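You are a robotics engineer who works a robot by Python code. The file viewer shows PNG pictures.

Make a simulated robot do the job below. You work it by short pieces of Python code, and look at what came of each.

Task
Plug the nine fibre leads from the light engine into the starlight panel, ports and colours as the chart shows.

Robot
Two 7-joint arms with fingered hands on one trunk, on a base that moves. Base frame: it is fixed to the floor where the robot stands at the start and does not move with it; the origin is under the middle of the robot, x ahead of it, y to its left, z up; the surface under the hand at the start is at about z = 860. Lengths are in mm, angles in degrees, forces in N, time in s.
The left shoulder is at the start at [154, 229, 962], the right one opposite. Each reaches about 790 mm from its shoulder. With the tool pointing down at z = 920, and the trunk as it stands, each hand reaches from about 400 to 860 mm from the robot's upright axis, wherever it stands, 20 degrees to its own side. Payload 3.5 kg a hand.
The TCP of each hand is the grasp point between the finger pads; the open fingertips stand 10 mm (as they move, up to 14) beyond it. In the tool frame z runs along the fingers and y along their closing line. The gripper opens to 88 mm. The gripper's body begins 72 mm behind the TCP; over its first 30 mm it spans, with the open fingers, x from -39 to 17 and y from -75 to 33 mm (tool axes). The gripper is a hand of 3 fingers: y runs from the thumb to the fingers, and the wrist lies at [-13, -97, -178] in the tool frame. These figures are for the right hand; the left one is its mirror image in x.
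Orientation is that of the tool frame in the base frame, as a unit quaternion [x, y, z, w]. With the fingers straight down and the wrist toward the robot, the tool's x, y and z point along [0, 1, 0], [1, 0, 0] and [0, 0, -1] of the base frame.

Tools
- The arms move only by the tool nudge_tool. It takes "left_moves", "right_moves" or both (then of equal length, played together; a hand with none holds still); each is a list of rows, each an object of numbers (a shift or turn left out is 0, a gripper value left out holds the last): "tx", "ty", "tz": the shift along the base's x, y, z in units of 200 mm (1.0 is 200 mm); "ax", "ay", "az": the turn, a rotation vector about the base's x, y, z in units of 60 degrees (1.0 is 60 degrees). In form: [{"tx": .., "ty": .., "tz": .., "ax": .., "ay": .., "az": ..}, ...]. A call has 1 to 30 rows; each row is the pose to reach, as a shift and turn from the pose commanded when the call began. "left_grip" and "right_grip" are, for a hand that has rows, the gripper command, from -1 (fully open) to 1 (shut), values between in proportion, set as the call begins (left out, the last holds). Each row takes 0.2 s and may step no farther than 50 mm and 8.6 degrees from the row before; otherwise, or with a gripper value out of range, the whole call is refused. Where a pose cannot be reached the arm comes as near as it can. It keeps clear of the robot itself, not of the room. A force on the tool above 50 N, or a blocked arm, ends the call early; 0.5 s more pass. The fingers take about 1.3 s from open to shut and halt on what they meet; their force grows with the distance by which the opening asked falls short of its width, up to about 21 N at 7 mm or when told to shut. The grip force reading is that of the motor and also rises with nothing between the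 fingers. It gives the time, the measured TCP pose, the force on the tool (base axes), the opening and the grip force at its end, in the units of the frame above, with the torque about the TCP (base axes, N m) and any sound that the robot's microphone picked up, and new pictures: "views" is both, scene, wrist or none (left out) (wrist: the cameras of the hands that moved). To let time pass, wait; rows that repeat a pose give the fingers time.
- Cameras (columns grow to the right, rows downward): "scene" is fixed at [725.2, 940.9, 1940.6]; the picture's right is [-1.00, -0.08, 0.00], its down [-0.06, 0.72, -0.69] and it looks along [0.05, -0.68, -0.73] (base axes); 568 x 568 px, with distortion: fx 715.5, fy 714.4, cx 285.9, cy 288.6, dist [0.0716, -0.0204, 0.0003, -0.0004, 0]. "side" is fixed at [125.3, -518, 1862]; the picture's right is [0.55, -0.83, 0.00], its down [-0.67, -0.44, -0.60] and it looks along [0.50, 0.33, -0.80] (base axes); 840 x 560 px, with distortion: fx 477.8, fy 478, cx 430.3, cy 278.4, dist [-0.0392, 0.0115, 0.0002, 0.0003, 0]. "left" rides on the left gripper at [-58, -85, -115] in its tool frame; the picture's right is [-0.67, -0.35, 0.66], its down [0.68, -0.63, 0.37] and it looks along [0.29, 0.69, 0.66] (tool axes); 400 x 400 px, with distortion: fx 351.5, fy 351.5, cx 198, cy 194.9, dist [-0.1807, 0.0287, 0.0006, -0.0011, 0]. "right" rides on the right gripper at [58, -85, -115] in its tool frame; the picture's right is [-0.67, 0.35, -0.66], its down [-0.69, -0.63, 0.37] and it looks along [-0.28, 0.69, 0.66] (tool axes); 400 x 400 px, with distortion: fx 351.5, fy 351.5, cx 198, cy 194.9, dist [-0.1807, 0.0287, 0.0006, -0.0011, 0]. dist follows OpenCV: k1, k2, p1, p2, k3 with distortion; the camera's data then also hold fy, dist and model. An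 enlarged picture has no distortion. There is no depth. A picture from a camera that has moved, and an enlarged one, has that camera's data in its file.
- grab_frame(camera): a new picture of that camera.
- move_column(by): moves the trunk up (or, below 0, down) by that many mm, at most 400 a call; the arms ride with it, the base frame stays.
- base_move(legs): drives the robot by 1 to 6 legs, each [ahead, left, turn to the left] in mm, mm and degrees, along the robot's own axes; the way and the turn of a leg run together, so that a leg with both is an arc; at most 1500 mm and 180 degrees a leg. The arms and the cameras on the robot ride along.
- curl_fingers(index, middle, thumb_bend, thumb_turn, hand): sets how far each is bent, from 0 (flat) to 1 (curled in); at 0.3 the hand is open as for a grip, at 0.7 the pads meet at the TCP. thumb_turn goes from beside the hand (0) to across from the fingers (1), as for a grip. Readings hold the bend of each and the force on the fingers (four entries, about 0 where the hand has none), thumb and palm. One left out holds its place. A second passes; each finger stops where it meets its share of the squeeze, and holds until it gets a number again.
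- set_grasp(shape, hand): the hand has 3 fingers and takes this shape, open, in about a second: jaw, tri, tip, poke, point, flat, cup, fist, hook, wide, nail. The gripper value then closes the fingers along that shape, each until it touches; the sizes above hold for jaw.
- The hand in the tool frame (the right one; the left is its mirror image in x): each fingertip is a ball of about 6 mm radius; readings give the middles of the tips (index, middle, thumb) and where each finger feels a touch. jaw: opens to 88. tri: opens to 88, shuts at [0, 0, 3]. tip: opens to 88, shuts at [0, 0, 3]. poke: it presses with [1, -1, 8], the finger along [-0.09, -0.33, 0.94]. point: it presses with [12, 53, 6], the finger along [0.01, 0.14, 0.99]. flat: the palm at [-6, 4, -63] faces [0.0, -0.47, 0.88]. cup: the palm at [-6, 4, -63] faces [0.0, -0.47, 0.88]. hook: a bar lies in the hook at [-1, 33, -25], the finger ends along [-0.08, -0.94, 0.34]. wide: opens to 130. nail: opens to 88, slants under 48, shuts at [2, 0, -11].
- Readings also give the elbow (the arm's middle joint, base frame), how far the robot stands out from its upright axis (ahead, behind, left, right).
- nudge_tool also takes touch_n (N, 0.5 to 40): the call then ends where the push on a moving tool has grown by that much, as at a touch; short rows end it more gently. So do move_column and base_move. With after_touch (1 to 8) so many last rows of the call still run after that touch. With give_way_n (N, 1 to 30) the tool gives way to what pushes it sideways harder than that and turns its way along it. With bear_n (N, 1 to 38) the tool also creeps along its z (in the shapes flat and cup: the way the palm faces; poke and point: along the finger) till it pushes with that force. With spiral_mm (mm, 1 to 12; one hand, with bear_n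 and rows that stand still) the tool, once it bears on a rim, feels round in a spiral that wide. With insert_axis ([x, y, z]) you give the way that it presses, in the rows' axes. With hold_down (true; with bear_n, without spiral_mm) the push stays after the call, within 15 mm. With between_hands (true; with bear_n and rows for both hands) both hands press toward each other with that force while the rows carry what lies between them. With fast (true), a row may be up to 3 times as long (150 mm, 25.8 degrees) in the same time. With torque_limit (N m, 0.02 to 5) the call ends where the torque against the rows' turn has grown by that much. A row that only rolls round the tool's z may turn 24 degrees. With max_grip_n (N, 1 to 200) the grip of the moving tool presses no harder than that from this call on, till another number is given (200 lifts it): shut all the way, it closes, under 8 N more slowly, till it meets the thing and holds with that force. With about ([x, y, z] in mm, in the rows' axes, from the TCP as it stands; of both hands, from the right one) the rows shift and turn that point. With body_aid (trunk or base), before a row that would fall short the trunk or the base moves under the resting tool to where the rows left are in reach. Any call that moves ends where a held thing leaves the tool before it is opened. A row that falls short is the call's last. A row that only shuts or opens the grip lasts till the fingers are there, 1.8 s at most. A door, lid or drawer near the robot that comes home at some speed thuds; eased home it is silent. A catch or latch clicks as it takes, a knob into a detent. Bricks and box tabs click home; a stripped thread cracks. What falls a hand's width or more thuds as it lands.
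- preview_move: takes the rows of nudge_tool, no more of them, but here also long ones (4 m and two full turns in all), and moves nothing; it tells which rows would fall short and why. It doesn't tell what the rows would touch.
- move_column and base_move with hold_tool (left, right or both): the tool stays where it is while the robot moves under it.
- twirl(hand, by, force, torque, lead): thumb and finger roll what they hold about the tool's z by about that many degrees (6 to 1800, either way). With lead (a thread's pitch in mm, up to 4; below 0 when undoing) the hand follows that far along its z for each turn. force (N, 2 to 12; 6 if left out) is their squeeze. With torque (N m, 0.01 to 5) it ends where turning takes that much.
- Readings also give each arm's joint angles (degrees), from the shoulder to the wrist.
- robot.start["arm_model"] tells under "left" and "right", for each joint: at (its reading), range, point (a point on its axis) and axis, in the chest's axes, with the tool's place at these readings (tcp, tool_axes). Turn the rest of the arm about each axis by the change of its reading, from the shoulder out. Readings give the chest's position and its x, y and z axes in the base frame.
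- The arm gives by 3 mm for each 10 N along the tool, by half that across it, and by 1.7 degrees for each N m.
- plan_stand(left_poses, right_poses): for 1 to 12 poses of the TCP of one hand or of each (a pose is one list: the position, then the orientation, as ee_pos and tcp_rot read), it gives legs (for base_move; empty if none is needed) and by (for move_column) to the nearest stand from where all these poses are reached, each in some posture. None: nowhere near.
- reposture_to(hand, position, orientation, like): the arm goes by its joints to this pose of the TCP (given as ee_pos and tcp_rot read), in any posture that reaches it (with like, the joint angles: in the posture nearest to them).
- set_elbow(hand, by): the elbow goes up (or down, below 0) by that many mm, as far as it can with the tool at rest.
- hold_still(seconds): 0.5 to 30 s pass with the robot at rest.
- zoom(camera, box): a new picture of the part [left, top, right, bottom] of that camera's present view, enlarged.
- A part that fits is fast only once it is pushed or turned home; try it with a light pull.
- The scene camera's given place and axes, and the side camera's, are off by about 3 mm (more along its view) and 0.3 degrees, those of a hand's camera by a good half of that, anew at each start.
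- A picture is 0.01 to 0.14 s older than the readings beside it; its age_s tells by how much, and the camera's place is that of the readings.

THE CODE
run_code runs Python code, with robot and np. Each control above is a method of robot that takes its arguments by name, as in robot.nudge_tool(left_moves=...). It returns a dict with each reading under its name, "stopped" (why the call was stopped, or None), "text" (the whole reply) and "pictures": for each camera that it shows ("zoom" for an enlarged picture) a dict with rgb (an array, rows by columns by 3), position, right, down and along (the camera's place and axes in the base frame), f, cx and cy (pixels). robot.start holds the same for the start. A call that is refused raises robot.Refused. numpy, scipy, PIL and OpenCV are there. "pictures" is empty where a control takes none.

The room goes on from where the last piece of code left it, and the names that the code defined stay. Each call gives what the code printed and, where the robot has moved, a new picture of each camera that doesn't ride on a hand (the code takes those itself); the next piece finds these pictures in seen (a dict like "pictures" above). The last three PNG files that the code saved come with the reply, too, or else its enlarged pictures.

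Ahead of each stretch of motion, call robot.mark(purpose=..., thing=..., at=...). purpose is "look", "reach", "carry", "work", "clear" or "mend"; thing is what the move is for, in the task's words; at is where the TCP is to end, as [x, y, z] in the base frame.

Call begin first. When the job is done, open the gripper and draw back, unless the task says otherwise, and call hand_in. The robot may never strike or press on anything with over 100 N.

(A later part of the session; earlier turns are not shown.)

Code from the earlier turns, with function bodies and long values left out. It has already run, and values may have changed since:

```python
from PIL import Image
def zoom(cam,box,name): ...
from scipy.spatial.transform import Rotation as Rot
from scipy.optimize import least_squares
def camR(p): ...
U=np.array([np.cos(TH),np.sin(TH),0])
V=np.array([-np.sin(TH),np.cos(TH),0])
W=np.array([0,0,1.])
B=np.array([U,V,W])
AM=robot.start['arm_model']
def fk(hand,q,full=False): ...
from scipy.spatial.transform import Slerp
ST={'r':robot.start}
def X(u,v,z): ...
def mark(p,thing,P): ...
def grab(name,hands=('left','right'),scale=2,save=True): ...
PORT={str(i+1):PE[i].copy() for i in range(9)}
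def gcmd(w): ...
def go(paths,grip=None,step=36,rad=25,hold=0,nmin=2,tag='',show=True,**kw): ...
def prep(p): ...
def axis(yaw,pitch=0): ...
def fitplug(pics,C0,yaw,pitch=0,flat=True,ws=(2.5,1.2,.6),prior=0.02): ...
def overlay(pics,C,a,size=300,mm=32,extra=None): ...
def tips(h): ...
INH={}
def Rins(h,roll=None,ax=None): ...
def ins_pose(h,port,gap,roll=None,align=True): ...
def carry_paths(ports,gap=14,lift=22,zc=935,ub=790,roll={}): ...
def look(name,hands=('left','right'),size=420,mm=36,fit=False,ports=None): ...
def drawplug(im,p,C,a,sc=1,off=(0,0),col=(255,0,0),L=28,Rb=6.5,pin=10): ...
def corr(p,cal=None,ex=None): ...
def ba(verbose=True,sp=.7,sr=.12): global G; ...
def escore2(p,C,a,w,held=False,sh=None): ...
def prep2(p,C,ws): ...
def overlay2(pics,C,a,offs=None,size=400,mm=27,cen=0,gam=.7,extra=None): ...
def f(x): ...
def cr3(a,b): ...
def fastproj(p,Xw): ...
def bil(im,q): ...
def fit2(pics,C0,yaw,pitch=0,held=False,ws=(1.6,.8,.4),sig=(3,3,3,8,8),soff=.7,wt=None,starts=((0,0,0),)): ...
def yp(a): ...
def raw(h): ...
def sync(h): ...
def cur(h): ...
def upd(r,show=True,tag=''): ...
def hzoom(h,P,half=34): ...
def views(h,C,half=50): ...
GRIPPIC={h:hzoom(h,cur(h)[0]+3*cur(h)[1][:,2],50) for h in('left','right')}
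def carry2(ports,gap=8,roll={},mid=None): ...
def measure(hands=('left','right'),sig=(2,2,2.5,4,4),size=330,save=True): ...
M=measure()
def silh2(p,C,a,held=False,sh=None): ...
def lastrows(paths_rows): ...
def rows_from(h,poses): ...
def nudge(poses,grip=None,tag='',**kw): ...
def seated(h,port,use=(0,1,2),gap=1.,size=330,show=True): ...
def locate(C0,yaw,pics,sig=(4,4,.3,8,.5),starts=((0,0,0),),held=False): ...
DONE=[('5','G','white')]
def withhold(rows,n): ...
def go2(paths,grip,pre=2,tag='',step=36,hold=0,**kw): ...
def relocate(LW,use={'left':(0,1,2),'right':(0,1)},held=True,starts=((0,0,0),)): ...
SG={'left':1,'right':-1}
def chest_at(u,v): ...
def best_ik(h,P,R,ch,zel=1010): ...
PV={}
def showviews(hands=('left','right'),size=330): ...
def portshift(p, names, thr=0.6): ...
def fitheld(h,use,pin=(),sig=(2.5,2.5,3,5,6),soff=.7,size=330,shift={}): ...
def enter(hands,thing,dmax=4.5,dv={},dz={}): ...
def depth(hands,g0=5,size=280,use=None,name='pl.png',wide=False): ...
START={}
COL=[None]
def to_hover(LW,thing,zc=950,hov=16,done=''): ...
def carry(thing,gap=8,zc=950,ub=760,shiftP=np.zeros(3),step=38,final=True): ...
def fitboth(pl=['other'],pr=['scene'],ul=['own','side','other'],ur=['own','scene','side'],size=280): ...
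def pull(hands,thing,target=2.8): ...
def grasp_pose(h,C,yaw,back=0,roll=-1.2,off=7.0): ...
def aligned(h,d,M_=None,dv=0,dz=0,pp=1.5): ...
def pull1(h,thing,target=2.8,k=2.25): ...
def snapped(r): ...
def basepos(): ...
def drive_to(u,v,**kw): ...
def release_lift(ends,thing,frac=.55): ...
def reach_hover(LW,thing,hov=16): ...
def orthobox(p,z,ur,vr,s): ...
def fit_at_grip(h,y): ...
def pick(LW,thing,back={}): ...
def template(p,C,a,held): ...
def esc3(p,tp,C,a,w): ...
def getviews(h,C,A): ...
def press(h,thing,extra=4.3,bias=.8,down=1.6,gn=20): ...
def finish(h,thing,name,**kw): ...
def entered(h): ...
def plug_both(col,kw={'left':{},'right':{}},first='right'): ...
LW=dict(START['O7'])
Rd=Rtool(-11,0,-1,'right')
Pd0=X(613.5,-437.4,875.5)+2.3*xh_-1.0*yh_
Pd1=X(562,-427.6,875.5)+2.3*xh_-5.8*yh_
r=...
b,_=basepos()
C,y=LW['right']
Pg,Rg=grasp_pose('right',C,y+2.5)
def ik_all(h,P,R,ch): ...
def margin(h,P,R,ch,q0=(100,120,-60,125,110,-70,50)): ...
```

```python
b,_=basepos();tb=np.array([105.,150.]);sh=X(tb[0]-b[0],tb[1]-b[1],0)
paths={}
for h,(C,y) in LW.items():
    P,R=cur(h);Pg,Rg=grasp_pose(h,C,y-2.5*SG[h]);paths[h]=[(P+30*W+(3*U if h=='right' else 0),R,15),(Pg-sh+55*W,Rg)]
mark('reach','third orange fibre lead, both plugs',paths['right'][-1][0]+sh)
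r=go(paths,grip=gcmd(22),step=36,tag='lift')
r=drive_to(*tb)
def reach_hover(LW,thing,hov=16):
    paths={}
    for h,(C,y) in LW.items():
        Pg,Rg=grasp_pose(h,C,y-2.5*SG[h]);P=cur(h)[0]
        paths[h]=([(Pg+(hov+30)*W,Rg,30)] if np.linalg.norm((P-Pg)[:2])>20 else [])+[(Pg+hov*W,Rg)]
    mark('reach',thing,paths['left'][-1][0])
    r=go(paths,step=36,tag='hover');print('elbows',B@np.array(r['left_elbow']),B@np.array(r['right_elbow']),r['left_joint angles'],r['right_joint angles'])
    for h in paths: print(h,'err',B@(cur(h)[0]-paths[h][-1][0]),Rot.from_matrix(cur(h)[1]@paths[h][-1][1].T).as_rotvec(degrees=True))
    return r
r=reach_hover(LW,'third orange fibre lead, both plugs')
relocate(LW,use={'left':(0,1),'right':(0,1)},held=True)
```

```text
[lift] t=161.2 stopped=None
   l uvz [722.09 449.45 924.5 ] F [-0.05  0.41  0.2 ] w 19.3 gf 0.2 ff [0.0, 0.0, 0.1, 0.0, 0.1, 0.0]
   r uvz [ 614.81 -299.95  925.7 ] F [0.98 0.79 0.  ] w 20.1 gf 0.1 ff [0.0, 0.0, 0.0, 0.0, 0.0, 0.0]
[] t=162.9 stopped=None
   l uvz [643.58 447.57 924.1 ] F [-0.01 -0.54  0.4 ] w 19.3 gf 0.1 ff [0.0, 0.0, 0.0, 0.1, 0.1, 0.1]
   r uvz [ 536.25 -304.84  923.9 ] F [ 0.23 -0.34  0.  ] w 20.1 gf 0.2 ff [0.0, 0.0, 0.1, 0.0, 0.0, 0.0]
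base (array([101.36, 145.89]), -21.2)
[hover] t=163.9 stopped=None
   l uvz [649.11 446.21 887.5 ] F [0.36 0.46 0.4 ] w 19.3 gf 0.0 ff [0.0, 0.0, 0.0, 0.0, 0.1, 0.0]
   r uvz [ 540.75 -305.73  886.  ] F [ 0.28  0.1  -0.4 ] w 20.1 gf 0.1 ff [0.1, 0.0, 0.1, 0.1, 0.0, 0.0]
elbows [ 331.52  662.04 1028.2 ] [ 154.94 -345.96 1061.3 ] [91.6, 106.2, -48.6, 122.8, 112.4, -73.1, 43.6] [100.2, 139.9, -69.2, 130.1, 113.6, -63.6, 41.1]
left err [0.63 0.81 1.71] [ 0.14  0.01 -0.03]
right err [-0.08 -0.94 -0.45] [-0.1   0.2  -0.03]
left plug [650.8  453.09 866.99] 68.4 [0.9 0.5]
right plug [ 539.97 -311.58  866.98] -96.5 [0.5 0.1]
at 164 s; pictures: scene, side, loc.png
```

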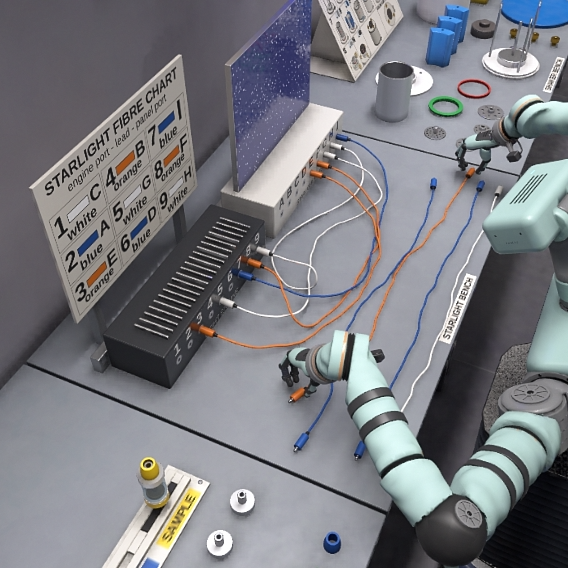

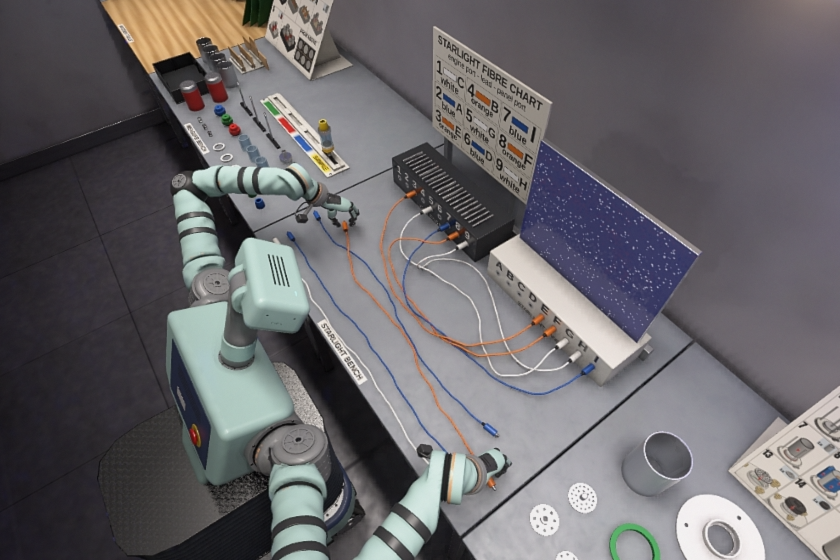

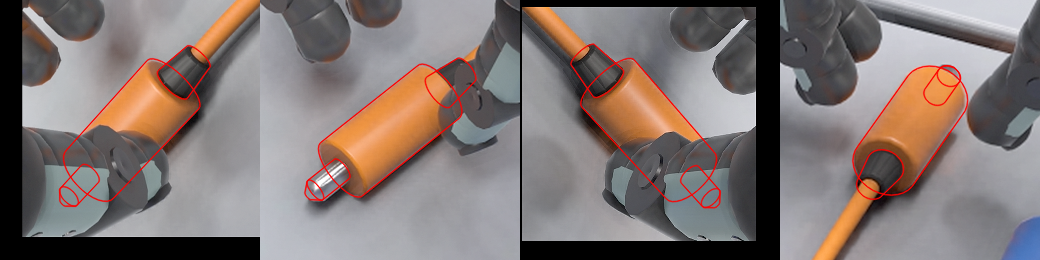

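```python
pick(LW,'third orange fibre lead, both plugs')
PORTS={'left':'4','right':'B'};ROLLS={'left':-9,'right':-4}
for pr,rl in((PORTS,ROLLS),({'left':'6','right':'D'},{'left':-9,'right':-4})):
  for h in pr:
    Pt,Rt=ins_pose(h,pr[h],-14,rl[h]);q,e,el=best_ik(h,Pt,Rt,chest_at(160,155));print(pr[h],np.round(q),round(e,1),el)
```

```text
[down] t=165.4 stopped=None
   l uvz [645.55 445.74 870.6 ] F [-0.02  0.63  5.3 ] w 23.0 gf 0.0 ff [2.9, 0.1, 0.0, 0.1, 2.0, 0.0]
   r uvz [ 540.93 -304.8   871.1 ] F [-0.68  1.24  0.3 ] w 22.2 gf 0.1 ff [0.3, 0.1, 0.0, 0.0, 0.1, 0.0]
left z 870.9 Fz 4.88 dz 0.2 ds 0.8
right z 871.1 Fz 0.66 dz -1.5 ds 0
[close] t=166.7 stopped=None
   l uvz [647.4  446.21 870.6 ] F [-0.07 -0.67  3.  ] w 10.5 gf 8.1 ff [5.2, 2.7, 0.1, 0.0, 6.9, 0.1]
   r uvz [ 540.79 -304.43  870.6 ] F [-0.76  0.89  2.6 ] w 6.0 gf 8.5 ff [6.5, 2.7, 0.0, 0.1, 10.3, 0.0]
    meanF left [ 0.93 -0.32  4.06]
    meanF right [-0.96  0.35  4.2 ]
left in hand (array([ 7.28, -2.03,  4.66]), array([ 0.99, -0.03,  0.1 ])) z 870.8 [[-4.6, 9.6, 2.8], [8.8, 9.3, 3.2], [-0.8, -12.4, 2.2]]
right in hand (array([-7.22, -2.51,  4.58]), array([-0.99,  0.07,  0.1 ])) z 870.8 [[5.4, 8.1, 3.8], [-8.9, 9.1, 2.9], [-1.3, -14.0, 3.0]]
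4 [ 111.   63.  -61.   53.  163. -105.  -39.] 0.0 [576.89 548.77 991.29]
B [118.  57. -70.  59. 154. -91. -32.] 0.0 [ 585.72 -202.86 1010.  ]
6 [117.  59. -73.  59. 163. -90. -40.] 0.0 [ 587.63  522.82 1010.  ]
D [116.  63. -71.  54. 161. -99. -37.] 0.0 [ 569.67 -231.84 1010.  ]
at 167 s; pictures: scene, side, grip.png
```

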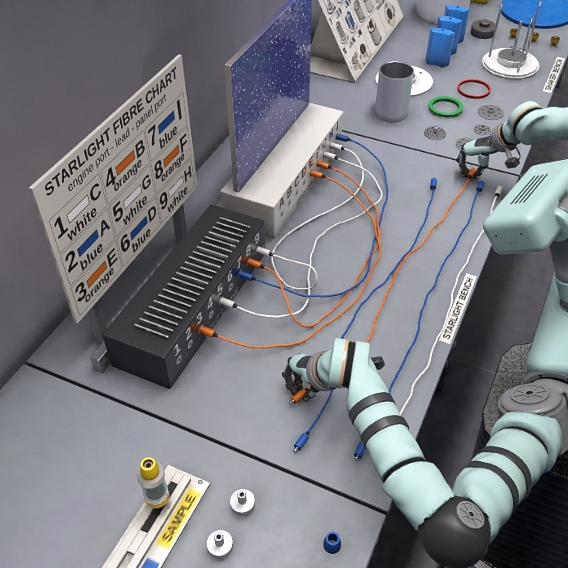

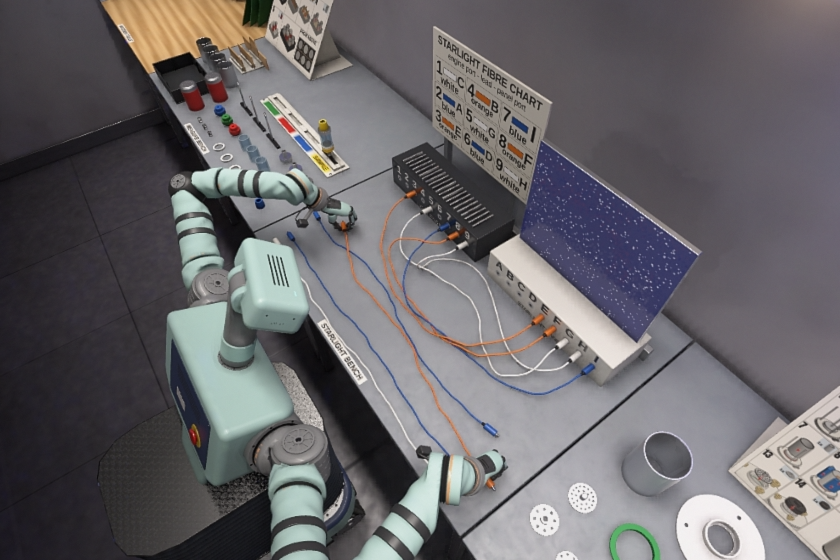

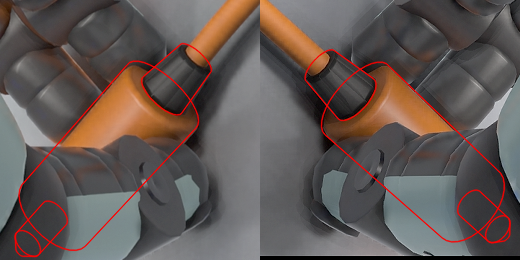

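```python
_fag=fit_at_grip
def fit_at_grip(h,y):
    GRIPPIC[h]['lum']=False;_fag(h,y);P,R=cur(h);c,a=INH[h];p=GRIPPIC[h];p['lum']=True
    C1,y1,p1,of=fit2([p],P+R@c,yp(R@a)[0],0,held=True,sig=(1.5,1.5,.1,4,.1),soff=.05,ws=(.5,.25))
    INH[h]=(R.T@(C1-P),R.T@axis(y1,p1));print(h,'refined',INH[h]);return overlay2([p],C1,axis(y1,p1),of,size=220,mm=20,cen=-6)
for h in LW: fit_at_grip(h,LW[h][1])
def carry_drive(thing,tb,umid=775,zc=955):
    b,_=basepos();sh=X(tb[0]-b[0],tb[1]-b[1],0);paths={}
    for h in PORTS:
        P,R=cur(h);Pt,Rt=ins_pose(h,PORTS[h],8,ROLLS[h]);bt=B@Pt;Pm=X(umid,bt[1],zc)-sh;sl=Slerp([0,1],Rot.from_matrix([R,Rt]));bp=B@P;bm=B@Pm
        paths[h]=[(P+28*W-4*SG[h]*V,R,15),(X(bp[0]*.6+bm[0]*.4,(bp[1]+bm[1])/2,zc-5),sl(.55).as_matrix(),100),(Pm,Rt)]
    mark('carry',thing,paths['right'][-1][0])
    r=go(paths,step=38,max_grip_n=7,tag='lift');print('elbows',B@np.array(r['left_elbow']),B@np.array(r['right_elbow']))
    if r['stopped']: return r
    mark('carry',thing,cur('right')[0]+sh)
    r=drive_to(*tb)
    if r['stopped']: return r
    paths={}
    for h in PORTS:
        Pt,Rt=ins_pose(h,PORTS[h],8,ROLLS[h]);paths[h]=[(Pt-18*U+28*W,Rt,22),(Pt,Rt)]
    mark('carry',thing,paths['right'][-1][0])
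    r=go(paths,step=26,tag='to ports');print('elbows',B@np.array(r['left_elbow']),B@np.array(r['right_elbow']),'j5',r['left_joint angles'][4],r['right_joint angles'][4]);return r
r=carry_drive('orange fibre lead to ports 4 and B',(162,155))
if r['stopped'] is None:
    showviews(size=200);fitboth(pl=[],pr=[],ur=['own','scene','side','other'],size=270)
```

```text
left in hand (array([ 7.28, -2.03,  4.66]), array([ 0.99, -0.03,  0.1 ])) z 870.8 [[-4.6, 9.6, 2.8], [8.8, 9.3, 3.2], [-0.8, -12.4, 2.2]]
left refined (array([ 7.3 , -2.67,  4.65]), array([ 0.99, -0.07,  0.1 ]))
right in hand (array([-7.22, -2.51,  4.58]), array([-0.99,  0.07,  0.1 ])) z 870.8 [[5.4, 8.1, 3.8], [-8.9, 9.1, 2.9], [-1.3, -14.0, 3.0]]
right refined (array([-7.24, -2.92,  4.59]), array([-0.99,  0.04,  0.1 ]))
[lift] t=171.0 stopped=None
   l uvz [715.69 364.55 954.2 ] F [-0.13  0.06  0.1 ] w 8.9 gf 7.3 ff [3.4, 3.1, 0.1, 0.0, 6.7, 0.0]
   r uvz [716.25   4.06 953.9 ] F [-0.22  0.02  0.1 ] w 5.5 gf 7.2 ff [5.7, 2.5, 0.0, 0.1, 8.2, 0.0]
elbows [475.18 591.22 985.  ] [ 488.87 -266.29 1020.1 ]
[] t=172.6 stopped=None
   l uvz [774.13 373.56 954.8 ] F [ 1.08  0.83 -0.4 ] w 9.1 gf 6.8 ff [3.4, 3.3, 0.0, 0.1, 6.7, 0.0]
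   r uvz [773.36  13.22 955.2 ] F [0.12 0.26 0.6 ] w 6.2 gf 7.2 ff [6.1, 2.1, 0.0, 0.0, 8.3, 0.1]
base (array([163.36, 159.97]), -21.1)
[to ports] t=173.9 stopped=None
   l uvz [829.84 375.58 909.7 ] F [-0.78 -0.19  0.2 ] w 8.9 gf 7.3 ff [3.0, 3.2, 0.1, 0.0, 6.4, 0.0]
   r uvz [834.19  15.55 908.  ] F [-0.82 -0.09 -0.1 ] w 6.2 gf 6.7 ff [6.0, 2.1, 0.1, 0.1, 8.2, 0.0]
elbows [565.26 565.52 968.  ] [ 574.13 -223.34  993.9 ] j5 157.1 148.2
left predicted tip-port [-7.37  0.38 -0.09] [-0.  -0.2]
right predicted tip-port [-6.32  0.19 -0.97] [ 0.1 -0.2]
left tip-port [-7.43  1.4  -0.58] yaw,pitch 1.8 1.0 inhand [ 7.13 -3.1   5.53] [ 0.99 -0.1   0.08] off [0.8 0.2 0.6]
right tip-port [-6.43 -0.22 -2.12] yaw,pitch -1.1 -0.4 inhand [-7.03 -2.91  5.63] [-0.99  0.02  0.11] off [0.4 0.2 0.1 0.9]
at 174 s; pictures: scene, side, pl.png
```

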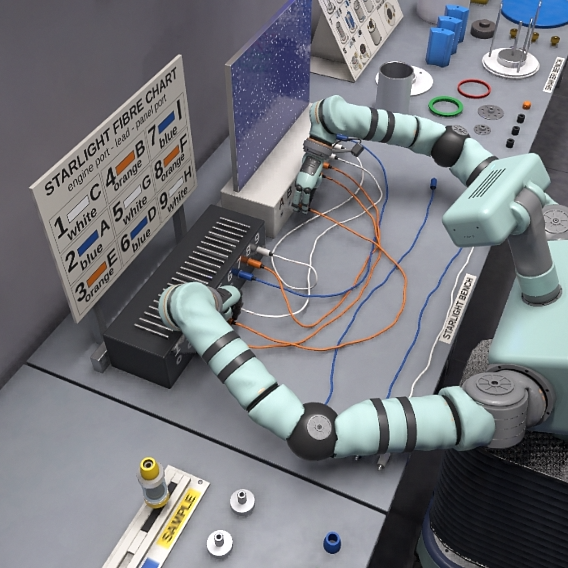

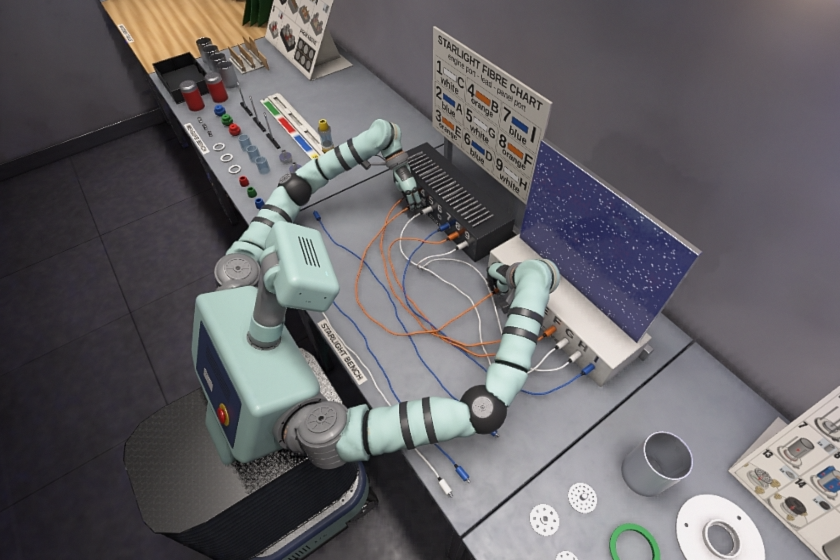

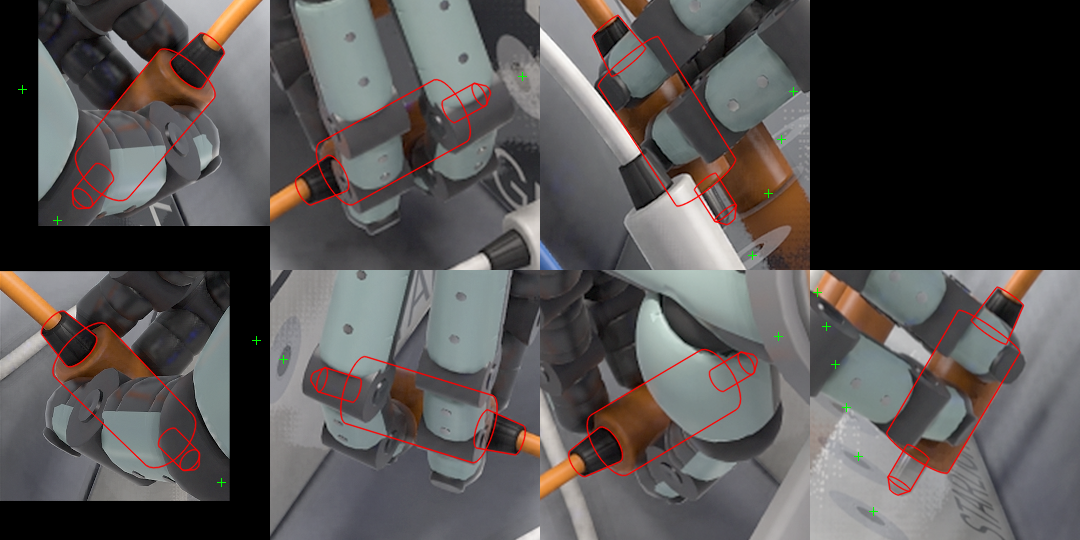

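```python
C,A=M['left'];A2=axis(1.0,0.0);M['left']=(C-14*A+14*A2,A2)
print(B@(M['left'][0]+23.5*A2-PORT['4']))
print(plug_both('orange',kw={'left':{'gn':17},'right':{'gn':17}}))
```

```text
[-7.42  0.9  -1.21]
[enter] t=175.7 stopped=None
   l uvz [840.7  374.52 907.7 ] F [-4.21  0.13 -1.  ] w 9.4 gf 9.7 ff [4.8, 3.9, 0.0, 0.0, 8.7, 0.0]
   r uvz [845.97  15.15 909.6 ] F [-4.84  0.97 -0.6 ] w 5.5 gf 10.4 ff [8.3, 2.8, 0.0, 0.0, 10.7, 0.1]
    meanF left [-3.75 -0.27 -0.08]
    meanF right [-4.53  0.75 -0.03]
left 4 shoulder [-6.11  0.12 -0.8 ] rear [-34.11  -0.05  -1.28] yaw,pitch 0.3 1.0 [0.8 0.1 1. ]
right B shoulder [-5.19 -0.34 -0.64] rear [-33.18   0.27  -0.87] yaw,pitch -1.2 0.5 [1.  0.3 0.6 0.2]
[press] t=177.6 stopped=None
   r uvz [850.35  14.86 908.9 ] F [-13.42   1.07  -0.2 ] w 4.8 gf 17.2 ff [13.0, 4.9, 0.0, 0.0, 17.5, 0.0]
    meanF right [-13.17   1.13  -0.21]
     heard snap
    tips [[2.6, 6.6, 3.9], [-9.4, 8.0, 3.2], [0.8, -13.1, 2.3]]
[pull] t=178.7 stopped=None
   r uvz [849.22  13.58 909.9 ] F [ 5.16 -1.81 -1.1 ] w 5.6 gf 12.0 ff [9.0, 3.3, 0.0, 0.1, 13.7, 0.0]
    meanF right [ 4.77 -0.96 -0.85]
right B shoulder [ 0.76 -0.54 -0.23] rear [-27.22  -1.49  -0.47] yaw,pitch 1.9 0.5 [0.4 0.5 0.5 0.7]
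left 4 shoulder [-5.13  0.27 -0.46] rear [-33.11  -0.37  -1.22] yaw,pitch 1.3 1.6 [0.4 0.6 0.7]
[press] t=180.6 stopped=None
   l uvz [849.32 375.17 908.9 ] F [-12.23   1.3    1.9 ] w 8.2 gf 17.0 ff [8.1, 6.9, 0.1, 0.0, 16.9, 0.1]
    meanF left [-12.14   1.19   1.86]
     heard snap
    tips [[-5.9, 9.1, 4.2], [9.6, 6.6, 2.8], [-1.9, -11.5, 2.1]]
[pull] t=181.8 stopped=None
   l uvz [846.26 374.78 908.6 ] F [0.98 2.82 1.6 ] w 8.2 gf 12.3 ff [5.0, 5.0, 0.0, 0.0, 12.7, 0.0]
    meanF left [1.76 2.12 2.37]
left 4 shoulder [ 0.45  0.3  -0.84] rear [-27.5    0.42  -2.54] yaw,pitch -0.2 3.5 [0.4 0.3 0.4]
True
at 182 s; pictures: scene, side, p1.png, pe.png, p2.png
```

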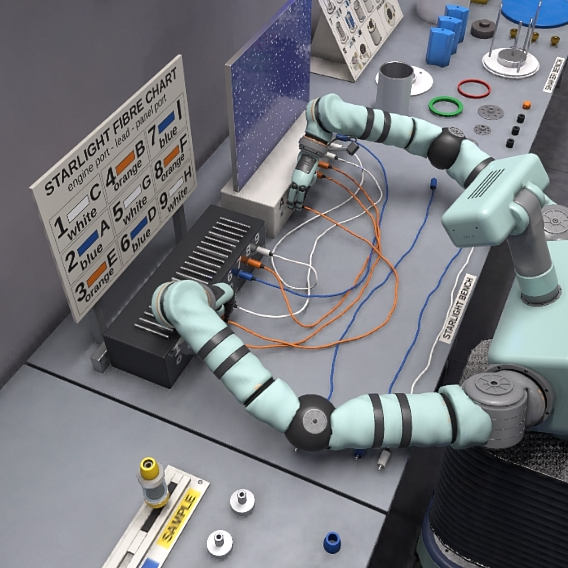

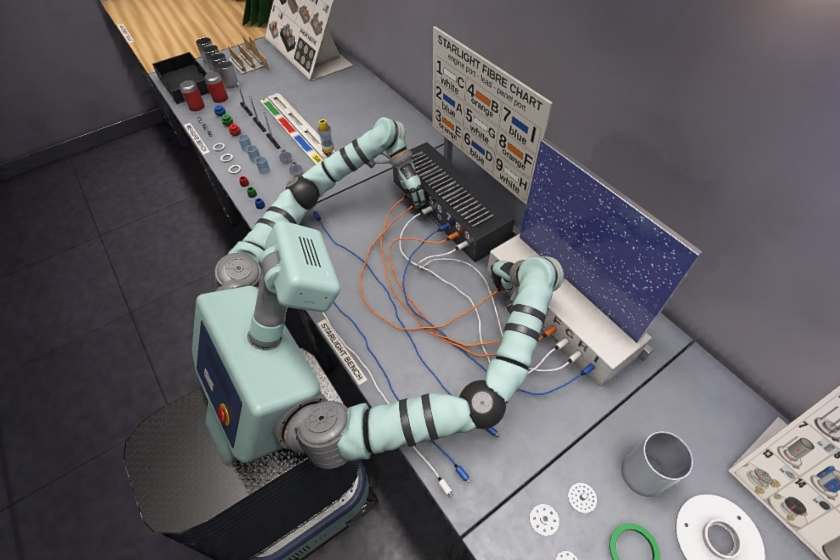

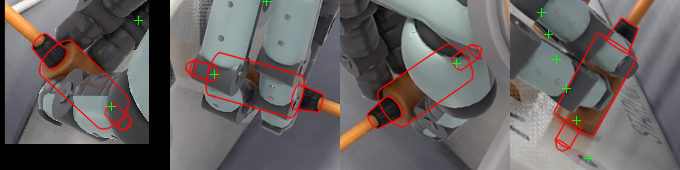

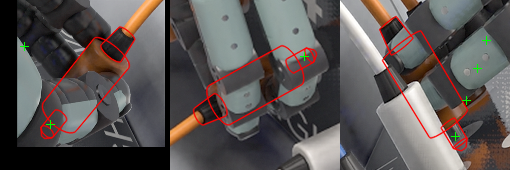

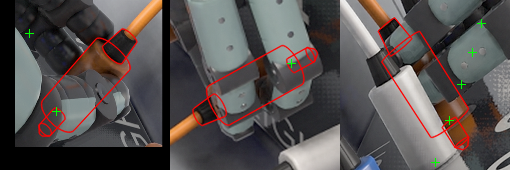

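```python
DONE.append(('4','B','orange'))
COL[0]='blue';LW=dict(START['B6'])
r=to_hover(LW,'second blue fibre lead, both plugs');print(r['left_joint angles'],r['right_joint angles'],[l for l in r['text'].split('\n') if 'reach' in l])
relocate(LW,use={'left':(0,1),'right':(0,1)},held=True,starts=((0,0,0),(-3,0,0),(3,0,0)))
zoom('scene',[170,130,420,380],'ov')
```

```text
[to hover] t=186.9 stopped=None
   l uvz [605.42 527.46 886.4 ] F [ 0.81  0.41 -0.1 ] w 21.5 gf 0.2 ff [0.0, 0.0, 0.0, 0.0, 0.1, 0.0]
   r uvz [ 608.77 -232.07  884.9 ] F [-0.32 -0.01 -0.4 ] w 22.1 gf 0.0 ff [0.0, 0.0, 0.0, 0.0, 0.0, 0.0]
elbows [ 230.31  640.35 1089.9 ] [ 241.64 -352.32 1049.6 ]
[87.7, 141.0, -53.9, 137.4, 120.3, -54.9, 34.9] [106.1, 133.8, -66.6, 136.7, 113.6, -69.8, 49.6] []
left plug [606.09 537.51 866.92] 82.9 [0.6 0.2]
right plug [ 608.55 -237.25  866.71] -76.9 [0.8 0.7]
ov (568, 568, 3) {'position': array([ 725.2,  940.9, 1940.6]), 'right': array([-1.  , -0.08,  0.  ]), 'down': array([-0.06,  0.72, -0.69]), 'along': array([ 0.05, -0.68, -0.73]), 'f': 1627.1, 'cx': 263.2, 'cy': 360.0, 'age_s': 0.1}
at 187 s; pictures: scene, side, loc.png, ov.png
```

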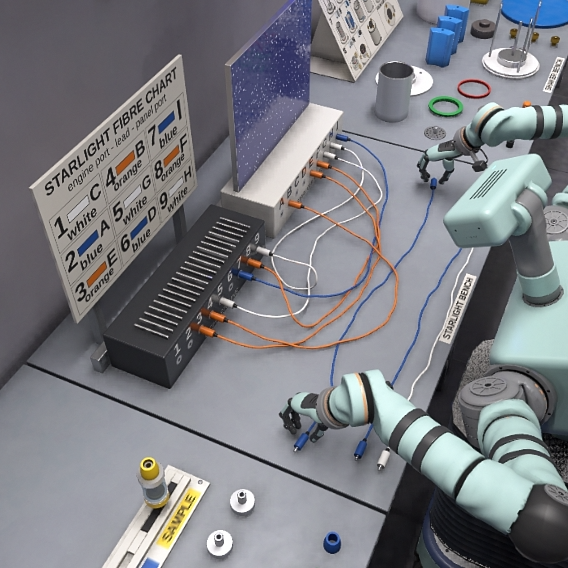

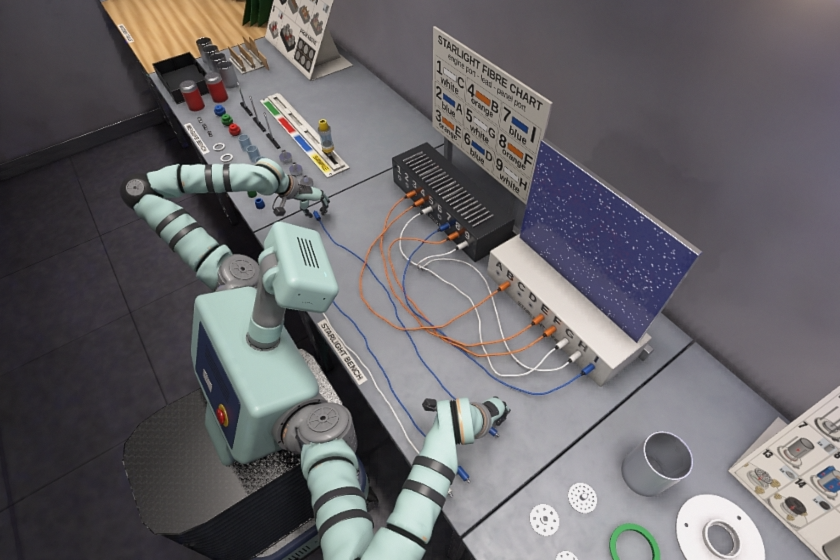

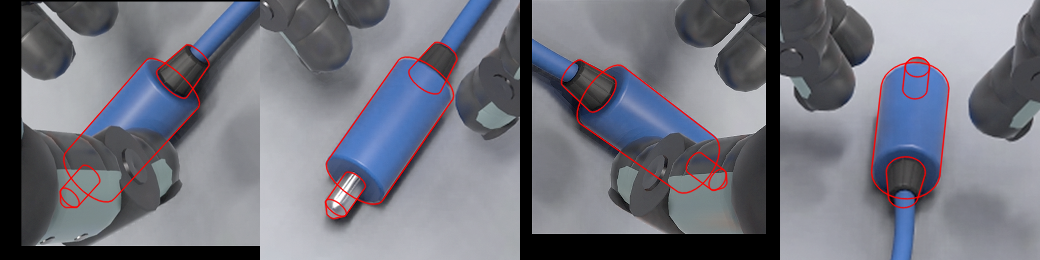

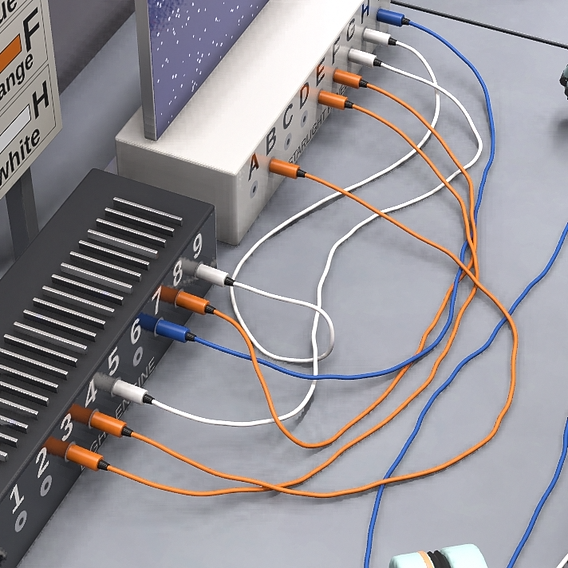

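```python
LW['right']=(LW['right'][0],-79.)
pick(LW,'second blue fibre lead, both plugs');print(ST['r']['left_joint angles'],ST['r']['right_joint angles'])
```

```text
[down] t=190.0 stopped=None
   l uvz [603.25 532.42 870.7 ] F [-0.74  0.26  4.3 ] w 22.3 gf 0.1 ff [2.5, 0.0, 0.0, 0.0, 1.6, 0.0]
   r uvz [ 607.7  -228.63  871.5 ] F [ 0.36 -1.25  2.1 ] w 21.9 gf 0.0 ff [0.0, 0.1, 0.0, 0.0, 1.5, 0.1]
left z 870.6 Fz 3.9 dz -0.1 ds -1.2
right z 871.5 Fz 0.72 dz -1.0 ds 0.8
[close] t=191.3 stopped=None
   l uvz [602.47 531.06 871.  ] F [-0.74 -0.6   3.2 ] w 7.4 gf 7.9 ff [7.4, 2.9, 0.1, 0.0, 8.7, 0.0]
   r uvz [ 607.98 -228.52  871.2 ] F [-0.7   0.16  2.5 ] w 9.8 gf 8.2 ff [4.6, 2.8, 0.0, 0.0, 9.7, 0.0]
    meanF left [-1.03  0.17  4.51]
    meanF right [-0.88 -0.01  3.27]
left in hand (array([ 6.19, -1.57,  5.54]), array([ 0.99, -0.04,  0.11])) z 871.8 [[-6.0, 8.6, 3.1], [8.8, 8.9, 4.3], [1.8, -13.2, 3.7]]
left refined (array([ 6.12, -1.89,  5.52]), array([ 0.99, -0.06,  0.11]))
right in hand (array([-2.36,  0.14,  4.53]), array([-0.99,  0.06,  0.1 ])) z 871.2 [[5.0, 9.6, 2.6], [-9.9, 10.1, 3.0], [0.1, -12.7, 1.6]]
right refined (array([-2.13, -0.27,  4.51]), array([-0.99,  0.06,  0.1 ]))
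[86.2, 141.3, -56.3, 139.1, 114.8, -51.1, 36.7] [109.5, 134.3, -74.1, 135.8, 114.9, -63.5, 34.3]
at 191 s; pictures: scene, side, grip.png
```

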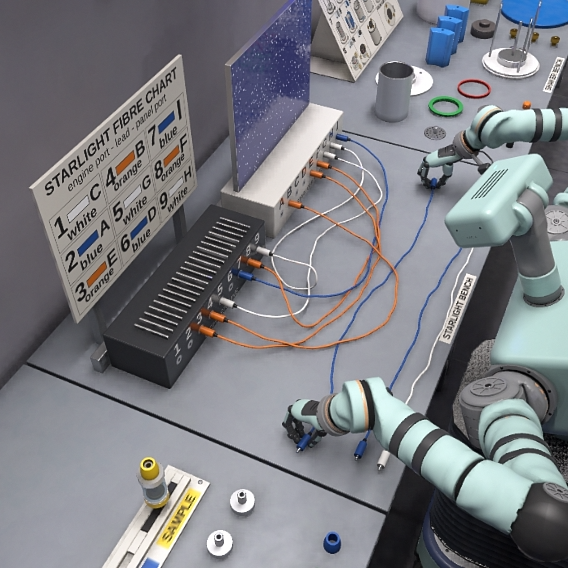

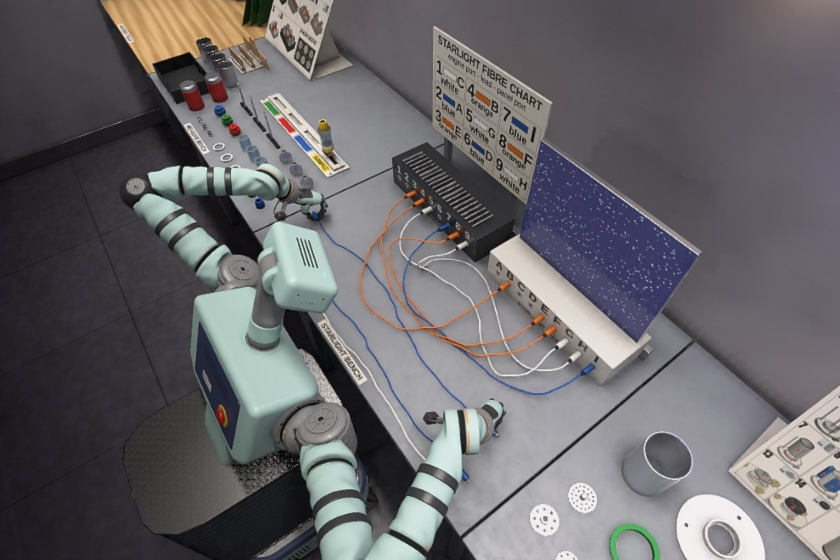

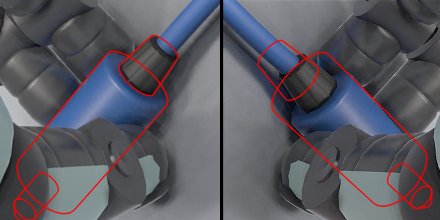

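```python
def fit_at_grip(h,y):
    P,R=cur(h);p=GRIPPIC[h];p['lum']=True;a0=axis(y);n0=axis(y+90);C0=P+6*a0;C0[2]=866.9
    ps=prep2(p,C0,(.6,));ps['_R']=camR(ps);L,Q,K=template(ps,C0,a0,True);tpc=(L[K==1],Q[K==1],K[K==1]);cand=[]
    for s in np.arange(-5,5.1,.5):
        for t in np.arange(-4.5,4.6,.5):
            cand.append((esc3(ps,tpc,C0+s*a0+t*n0,a0,.6),s,t))
    _,s,t=max(cand);Cr_=C0+s*a0+t*n0-16*a0
    _,dy=max((esc3(ps,(L,Q,K),Cr_+16*axis(y+dy),axis(y+dy),.6),dy) for dy in np.arange(-9,9.1,1))
    C1,y1,p1,of=fit2([p],Cr_+16*axis(y+dy),y+dy,0,held=True,sig=(1.5,1.5,.1,4,.1),soff=.05,ws=(.5,.25))
    INH[h]=(R.T@(C1-P),R.T@axis(y1,p1));print(h,'in hand',INH[h],'z',P[2].round(1),ST['r'][h+'_fingertips'])
    return overlay2([p],C1,axis(y1,p1),of,size=260,mm=20,cen=-6)
Image.fromarray(np.hstack([fit_at_grip(h,LW[h][1]) for h in LW])).save('grip.png')
```

```text
left in hand (array([ 6.17, -1.92,  5.54]), array([ 0.99, -0.06,  0.11])) z 871.8 [[-6.0, 8.6, 3.1], [8.8, 8.9, 4.3], [1.8, -13.2, 3.7]]
right in hand (array([-6.59, -4.53,  4.88]), array([-0.99,  0.01,  0.1 ])) z 871.2 [[5.0, 9.6, 2.6], [-9.9, 10.1, 3.0], [0.1, -12.7, 1.6]]
at 191 s; pictures: grip.png
```

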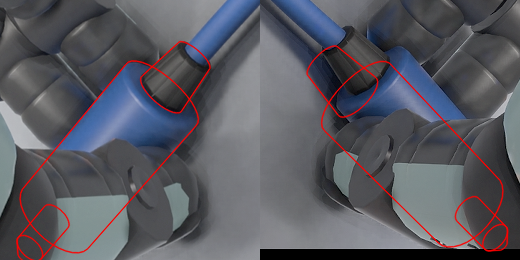

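```python
def fit_at_grip(h,y):
    P,R=cur(h);p=GRIPPIC[h];a0=axis(y);n0=R[:,1]*[1,1,0];t=np.array(ST['r'][h+'_fingertips']);ym=((t[0,1]+t[1,1])/2+t[2,1])/2
    C0=P+6*a0+ym*n0;C0[2]=866.9
    p['lum']=False;pc=prep2(p,C0,(.6,));pc['_R']=camR(pc);pl=dict(pc);pl['lum']=True
    tc=template(pc,C0,a0,True);tl=template(pl,C0,a0,True);cand=[]
    for s in np.arange(-5,5.1,.5):
        for tt in np.arange(-2,2.1,.5):
            for dy in(-6,-3,0,3,6):
                C=C0+s*a0+tt*n0;a=axis(y+dy);cand.append((esc3(pl,tl,C,a,.6)+(.6*esc3(pc,tc,C,a,.6) if COL[0] else 0),s,tt,dy))
    _,s,tt,dy=max(cand);p['lum']=True
    C1,y1,p1,of=fit2([p],C0+s*a0+tt*n0,y+dy,0,held=True,sig=(1.,1.,.1,4,.1),soff=.05,ws=(.5,.25))
    INH[h]=(R.T@(C1-P),R.T@axis(y1,p1));print(h,'in hand',INH[h],'z',P[2].round(1),ST['r'][h+'_fingertips'])
    return overlay2([p],C1,axis(y1,p1),of,size=260,mm=20,cen=-6)
Image.fromarray(np.hstack([fit_at_grip(h,LW[h][1]) for h in LW])).save('grip.png')
```

```text
left in hand (array([ 6.13, -1.88,  5.53]), array([ 0.99, -0.06,  0.11])) z 871.8 [[-6.0, 8.6, 3.1], [8.8, 8.9, 4.3], [1.8, -13.2, 3.7]]
right in hand (array([-6.82, -0.75,  4.98]), array([-0.99, -0.04,  0.1 ])) z 871.2 [[5.0, 9.6, 2.6], [-9.9, 10.1, 3.0], [0.1, -12.7, 1.6]]
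at 191 s; pictures: grip.png
```

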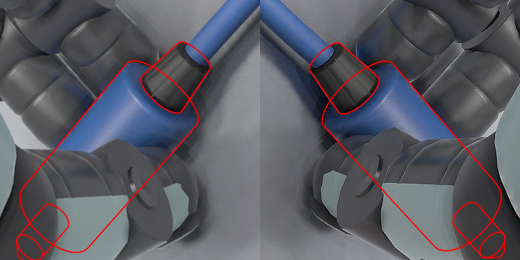

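```python
PORTS={'left':'6','right':'D'};ROLLS={'left':-9,'right':-4}
r=carry('blue fibre lead to ports 6 and D',ub=625,zc=955)
if r['stopped'] is None:
    showviews(size=200);fitboth(pl=[],pr=[],ur=['own','scene','side','other'],size=270)
```

```text
[carry] t=195.7 stopped=None
   l uvz [831.25 296.37 906.2 ] F [ 0.26 -0.12 -0.4 ] w 7.4 gf 7.2 ff [3.7, 3.4, 0.0, 0.0, 7.2, 0.1]
   r uvz [834.73 -66.23 907.7 ] F [0.21 0.29 0.3 ] w 9.5 gf 6.7 ff [3.7, 2.5, 0.1, 0.1, 6.2, 0.1]
elbows [581.99 541.02 974.4 ] [ 561.29 -249.27  999.6 ] j5 151.7 160.4
left predicted tip-port [-7.38  0.92 -3.78] [-0.3 -0.1]
right predicted tip-port [-5.96  0.25 -1.97] [ 0.1 -0.1]
left tip-port [-8.51 -0.33 -5.3 ] yaw,pitch -4.0 -3.6 inhand [ 5.09 -2.09  5.44] [ 0.98 -0.    0.18] off [0.8 0.4 1.4]
right tip-port [-6.41  0.8  -1.4 ] yaw,pitch 1.5 1.4 inhand [-6.38 -0.77  4.96] [-1.   -0.01  0.08] off [0.7 1.  0.8 0.5]
at 196 s; pictures: scene, side, pl.png
```

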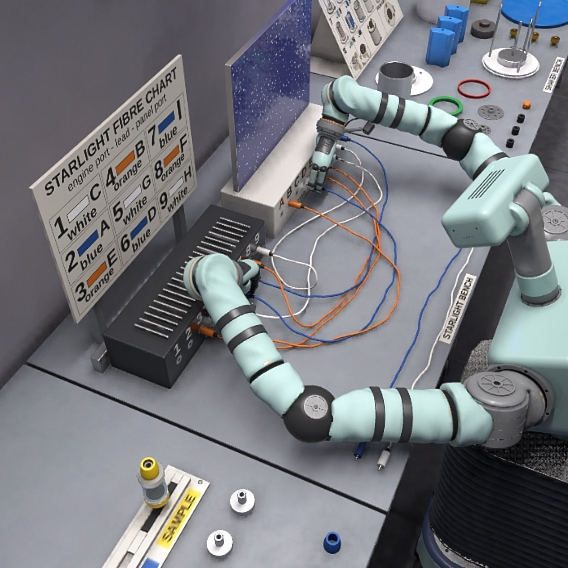

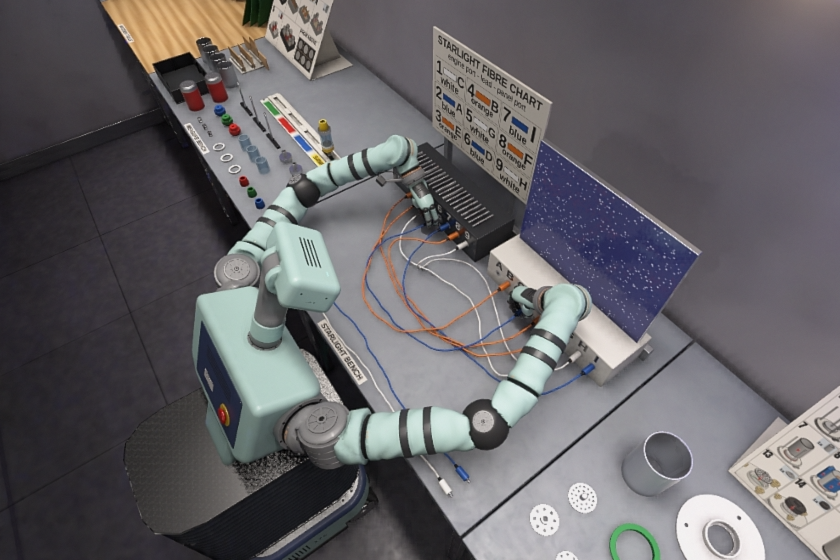

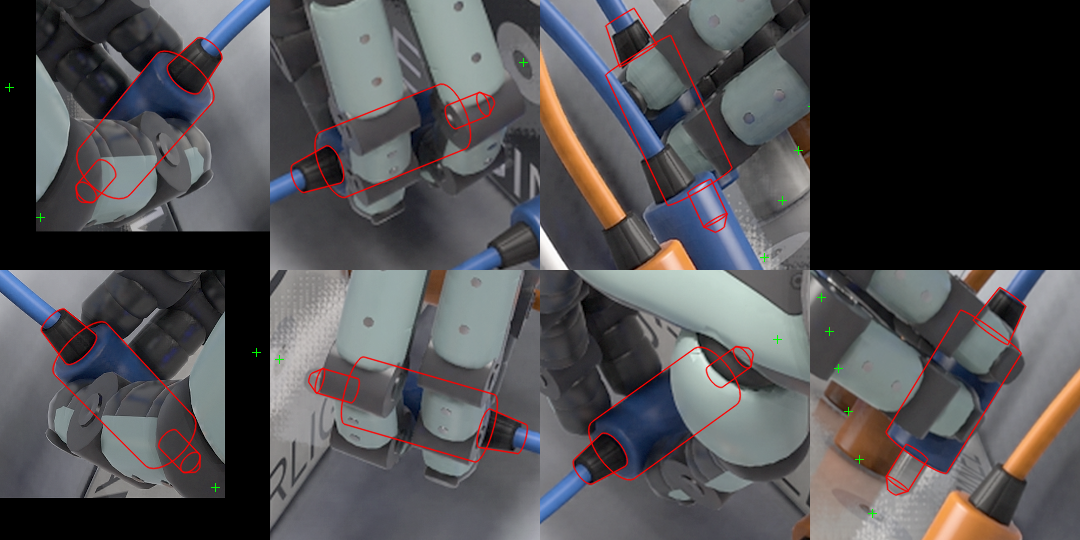

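```python
h='left';im=fitheld('left',['own','side'],size=450,sig=(2,2,2,3,3))[:,:900]
C,A=M['left']
Image.fromarray(np.hstack([im,overlay2([PV['left']['other']],C,A,None,size=450,mm=27,cen=3,extra=np.array(list(PORT.values())))])).save('pl.png')
```

```text
left tip-port [-7.62 -0.49 -5.57] yaw,pitch -4.0 -3.2 inhand [ 5.92 -2.07  6.  ] [ 0.99 -0.    0.17] off [0.3 0.4]
at 196 s; pictures: pl.png
```

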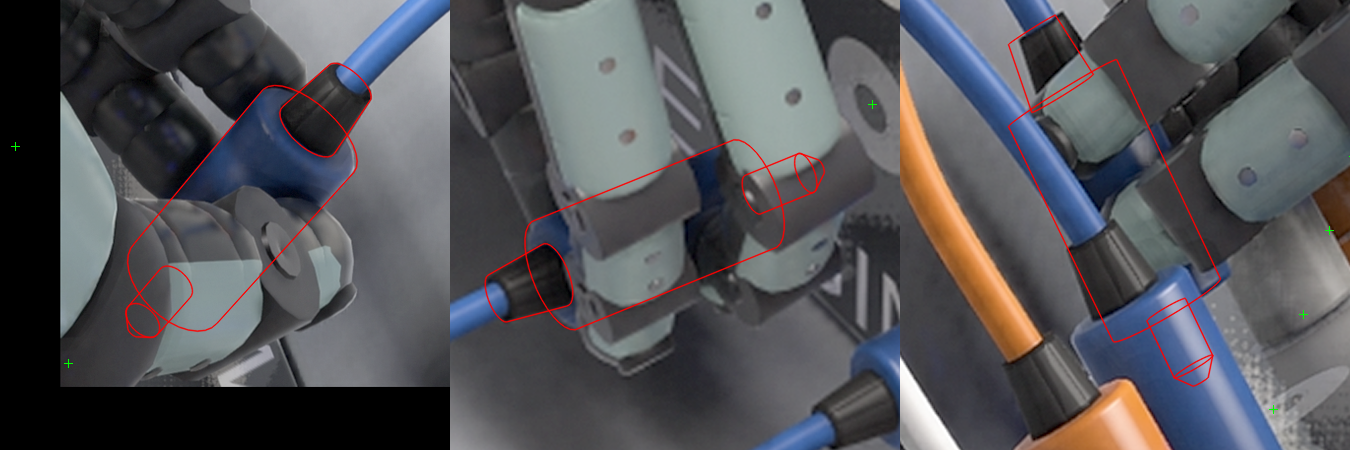

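```python
C,A=M['left'];M['left']=(C+.4*W+.2*V,axis(-3.3,-2.9))
USE={'left':['own','side'],'right':['own','scene','side','other']}
print(plug_both('blue',kw={'left':{'gn':19},'right':{'gn':18}}))
```

```text
[enter] t=197.4 stopped=stopped in row 6 (left hand): the force on the tool changed by as much as was asked; the commanded pose now lies on the row's line, as far along as the tool got
   l uvz [839.89 295.22 913.8 ] F [-2.31 -0.11  0.9 ] w 6.1 gf 9.9 ff [6.2, 3.5, 0.1, 0.0, 9.5, 0.0]
   r uvz [840.96 -68.6  908.8 ] F [ 0.05  0.44 -0.2 ] w 8.8 gf 9.9 ff [5.6, 3.1, 0.1, 0.0, 8.7, 0.0]
left 6 shoulder [-8.35 -0.19  2.2 ] rear [-36.35   0.3    2.67] yaw,pitch -1.0 -0.9 [0.9 0.5]
right D shoulder [-8.62 -0.84 -0.5 ] rear [-36.61  -1.14  -1.17] yaw,pitch 0.6 1.4 [0.5 0.4 0.5 1. ]
CHECK
False
at 197 s; pictures: scene, side, pe.png
```

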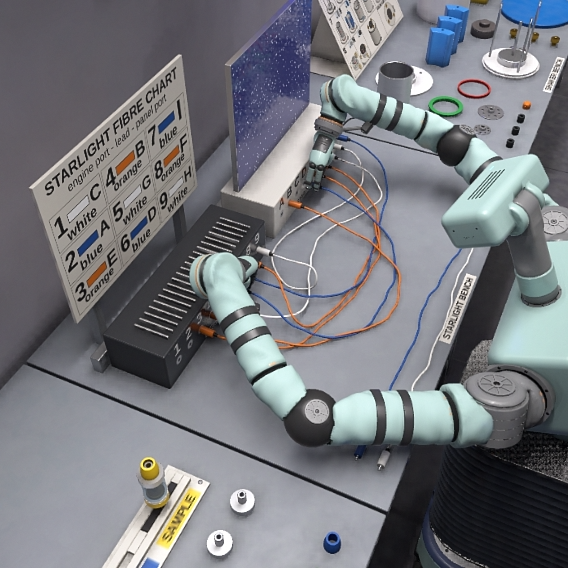

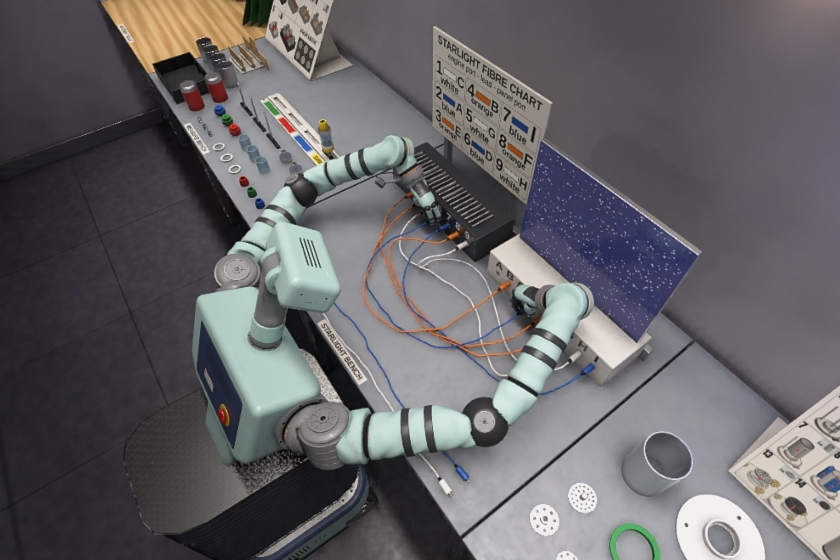

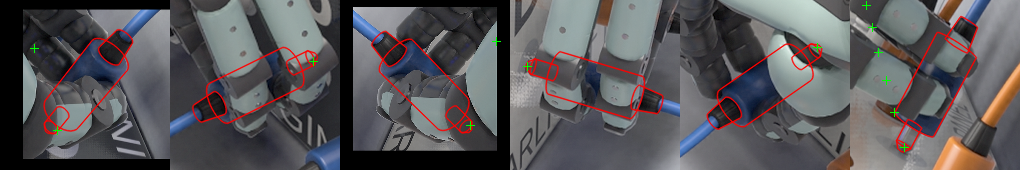

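```python
C,A=M['left']
Image.fromarray(overlay2([PV['left'][k] for k in('side','other')],C,A,None,size=450,mm=24,cen=8,extra=np.array(list(PORT.values())))).save('pl.png')
print(B@(C+23.5*A-PORT['6']))
```

```text
[ 1.14 -0.36  2.05]
at 197 s; pictures: pl.png
```

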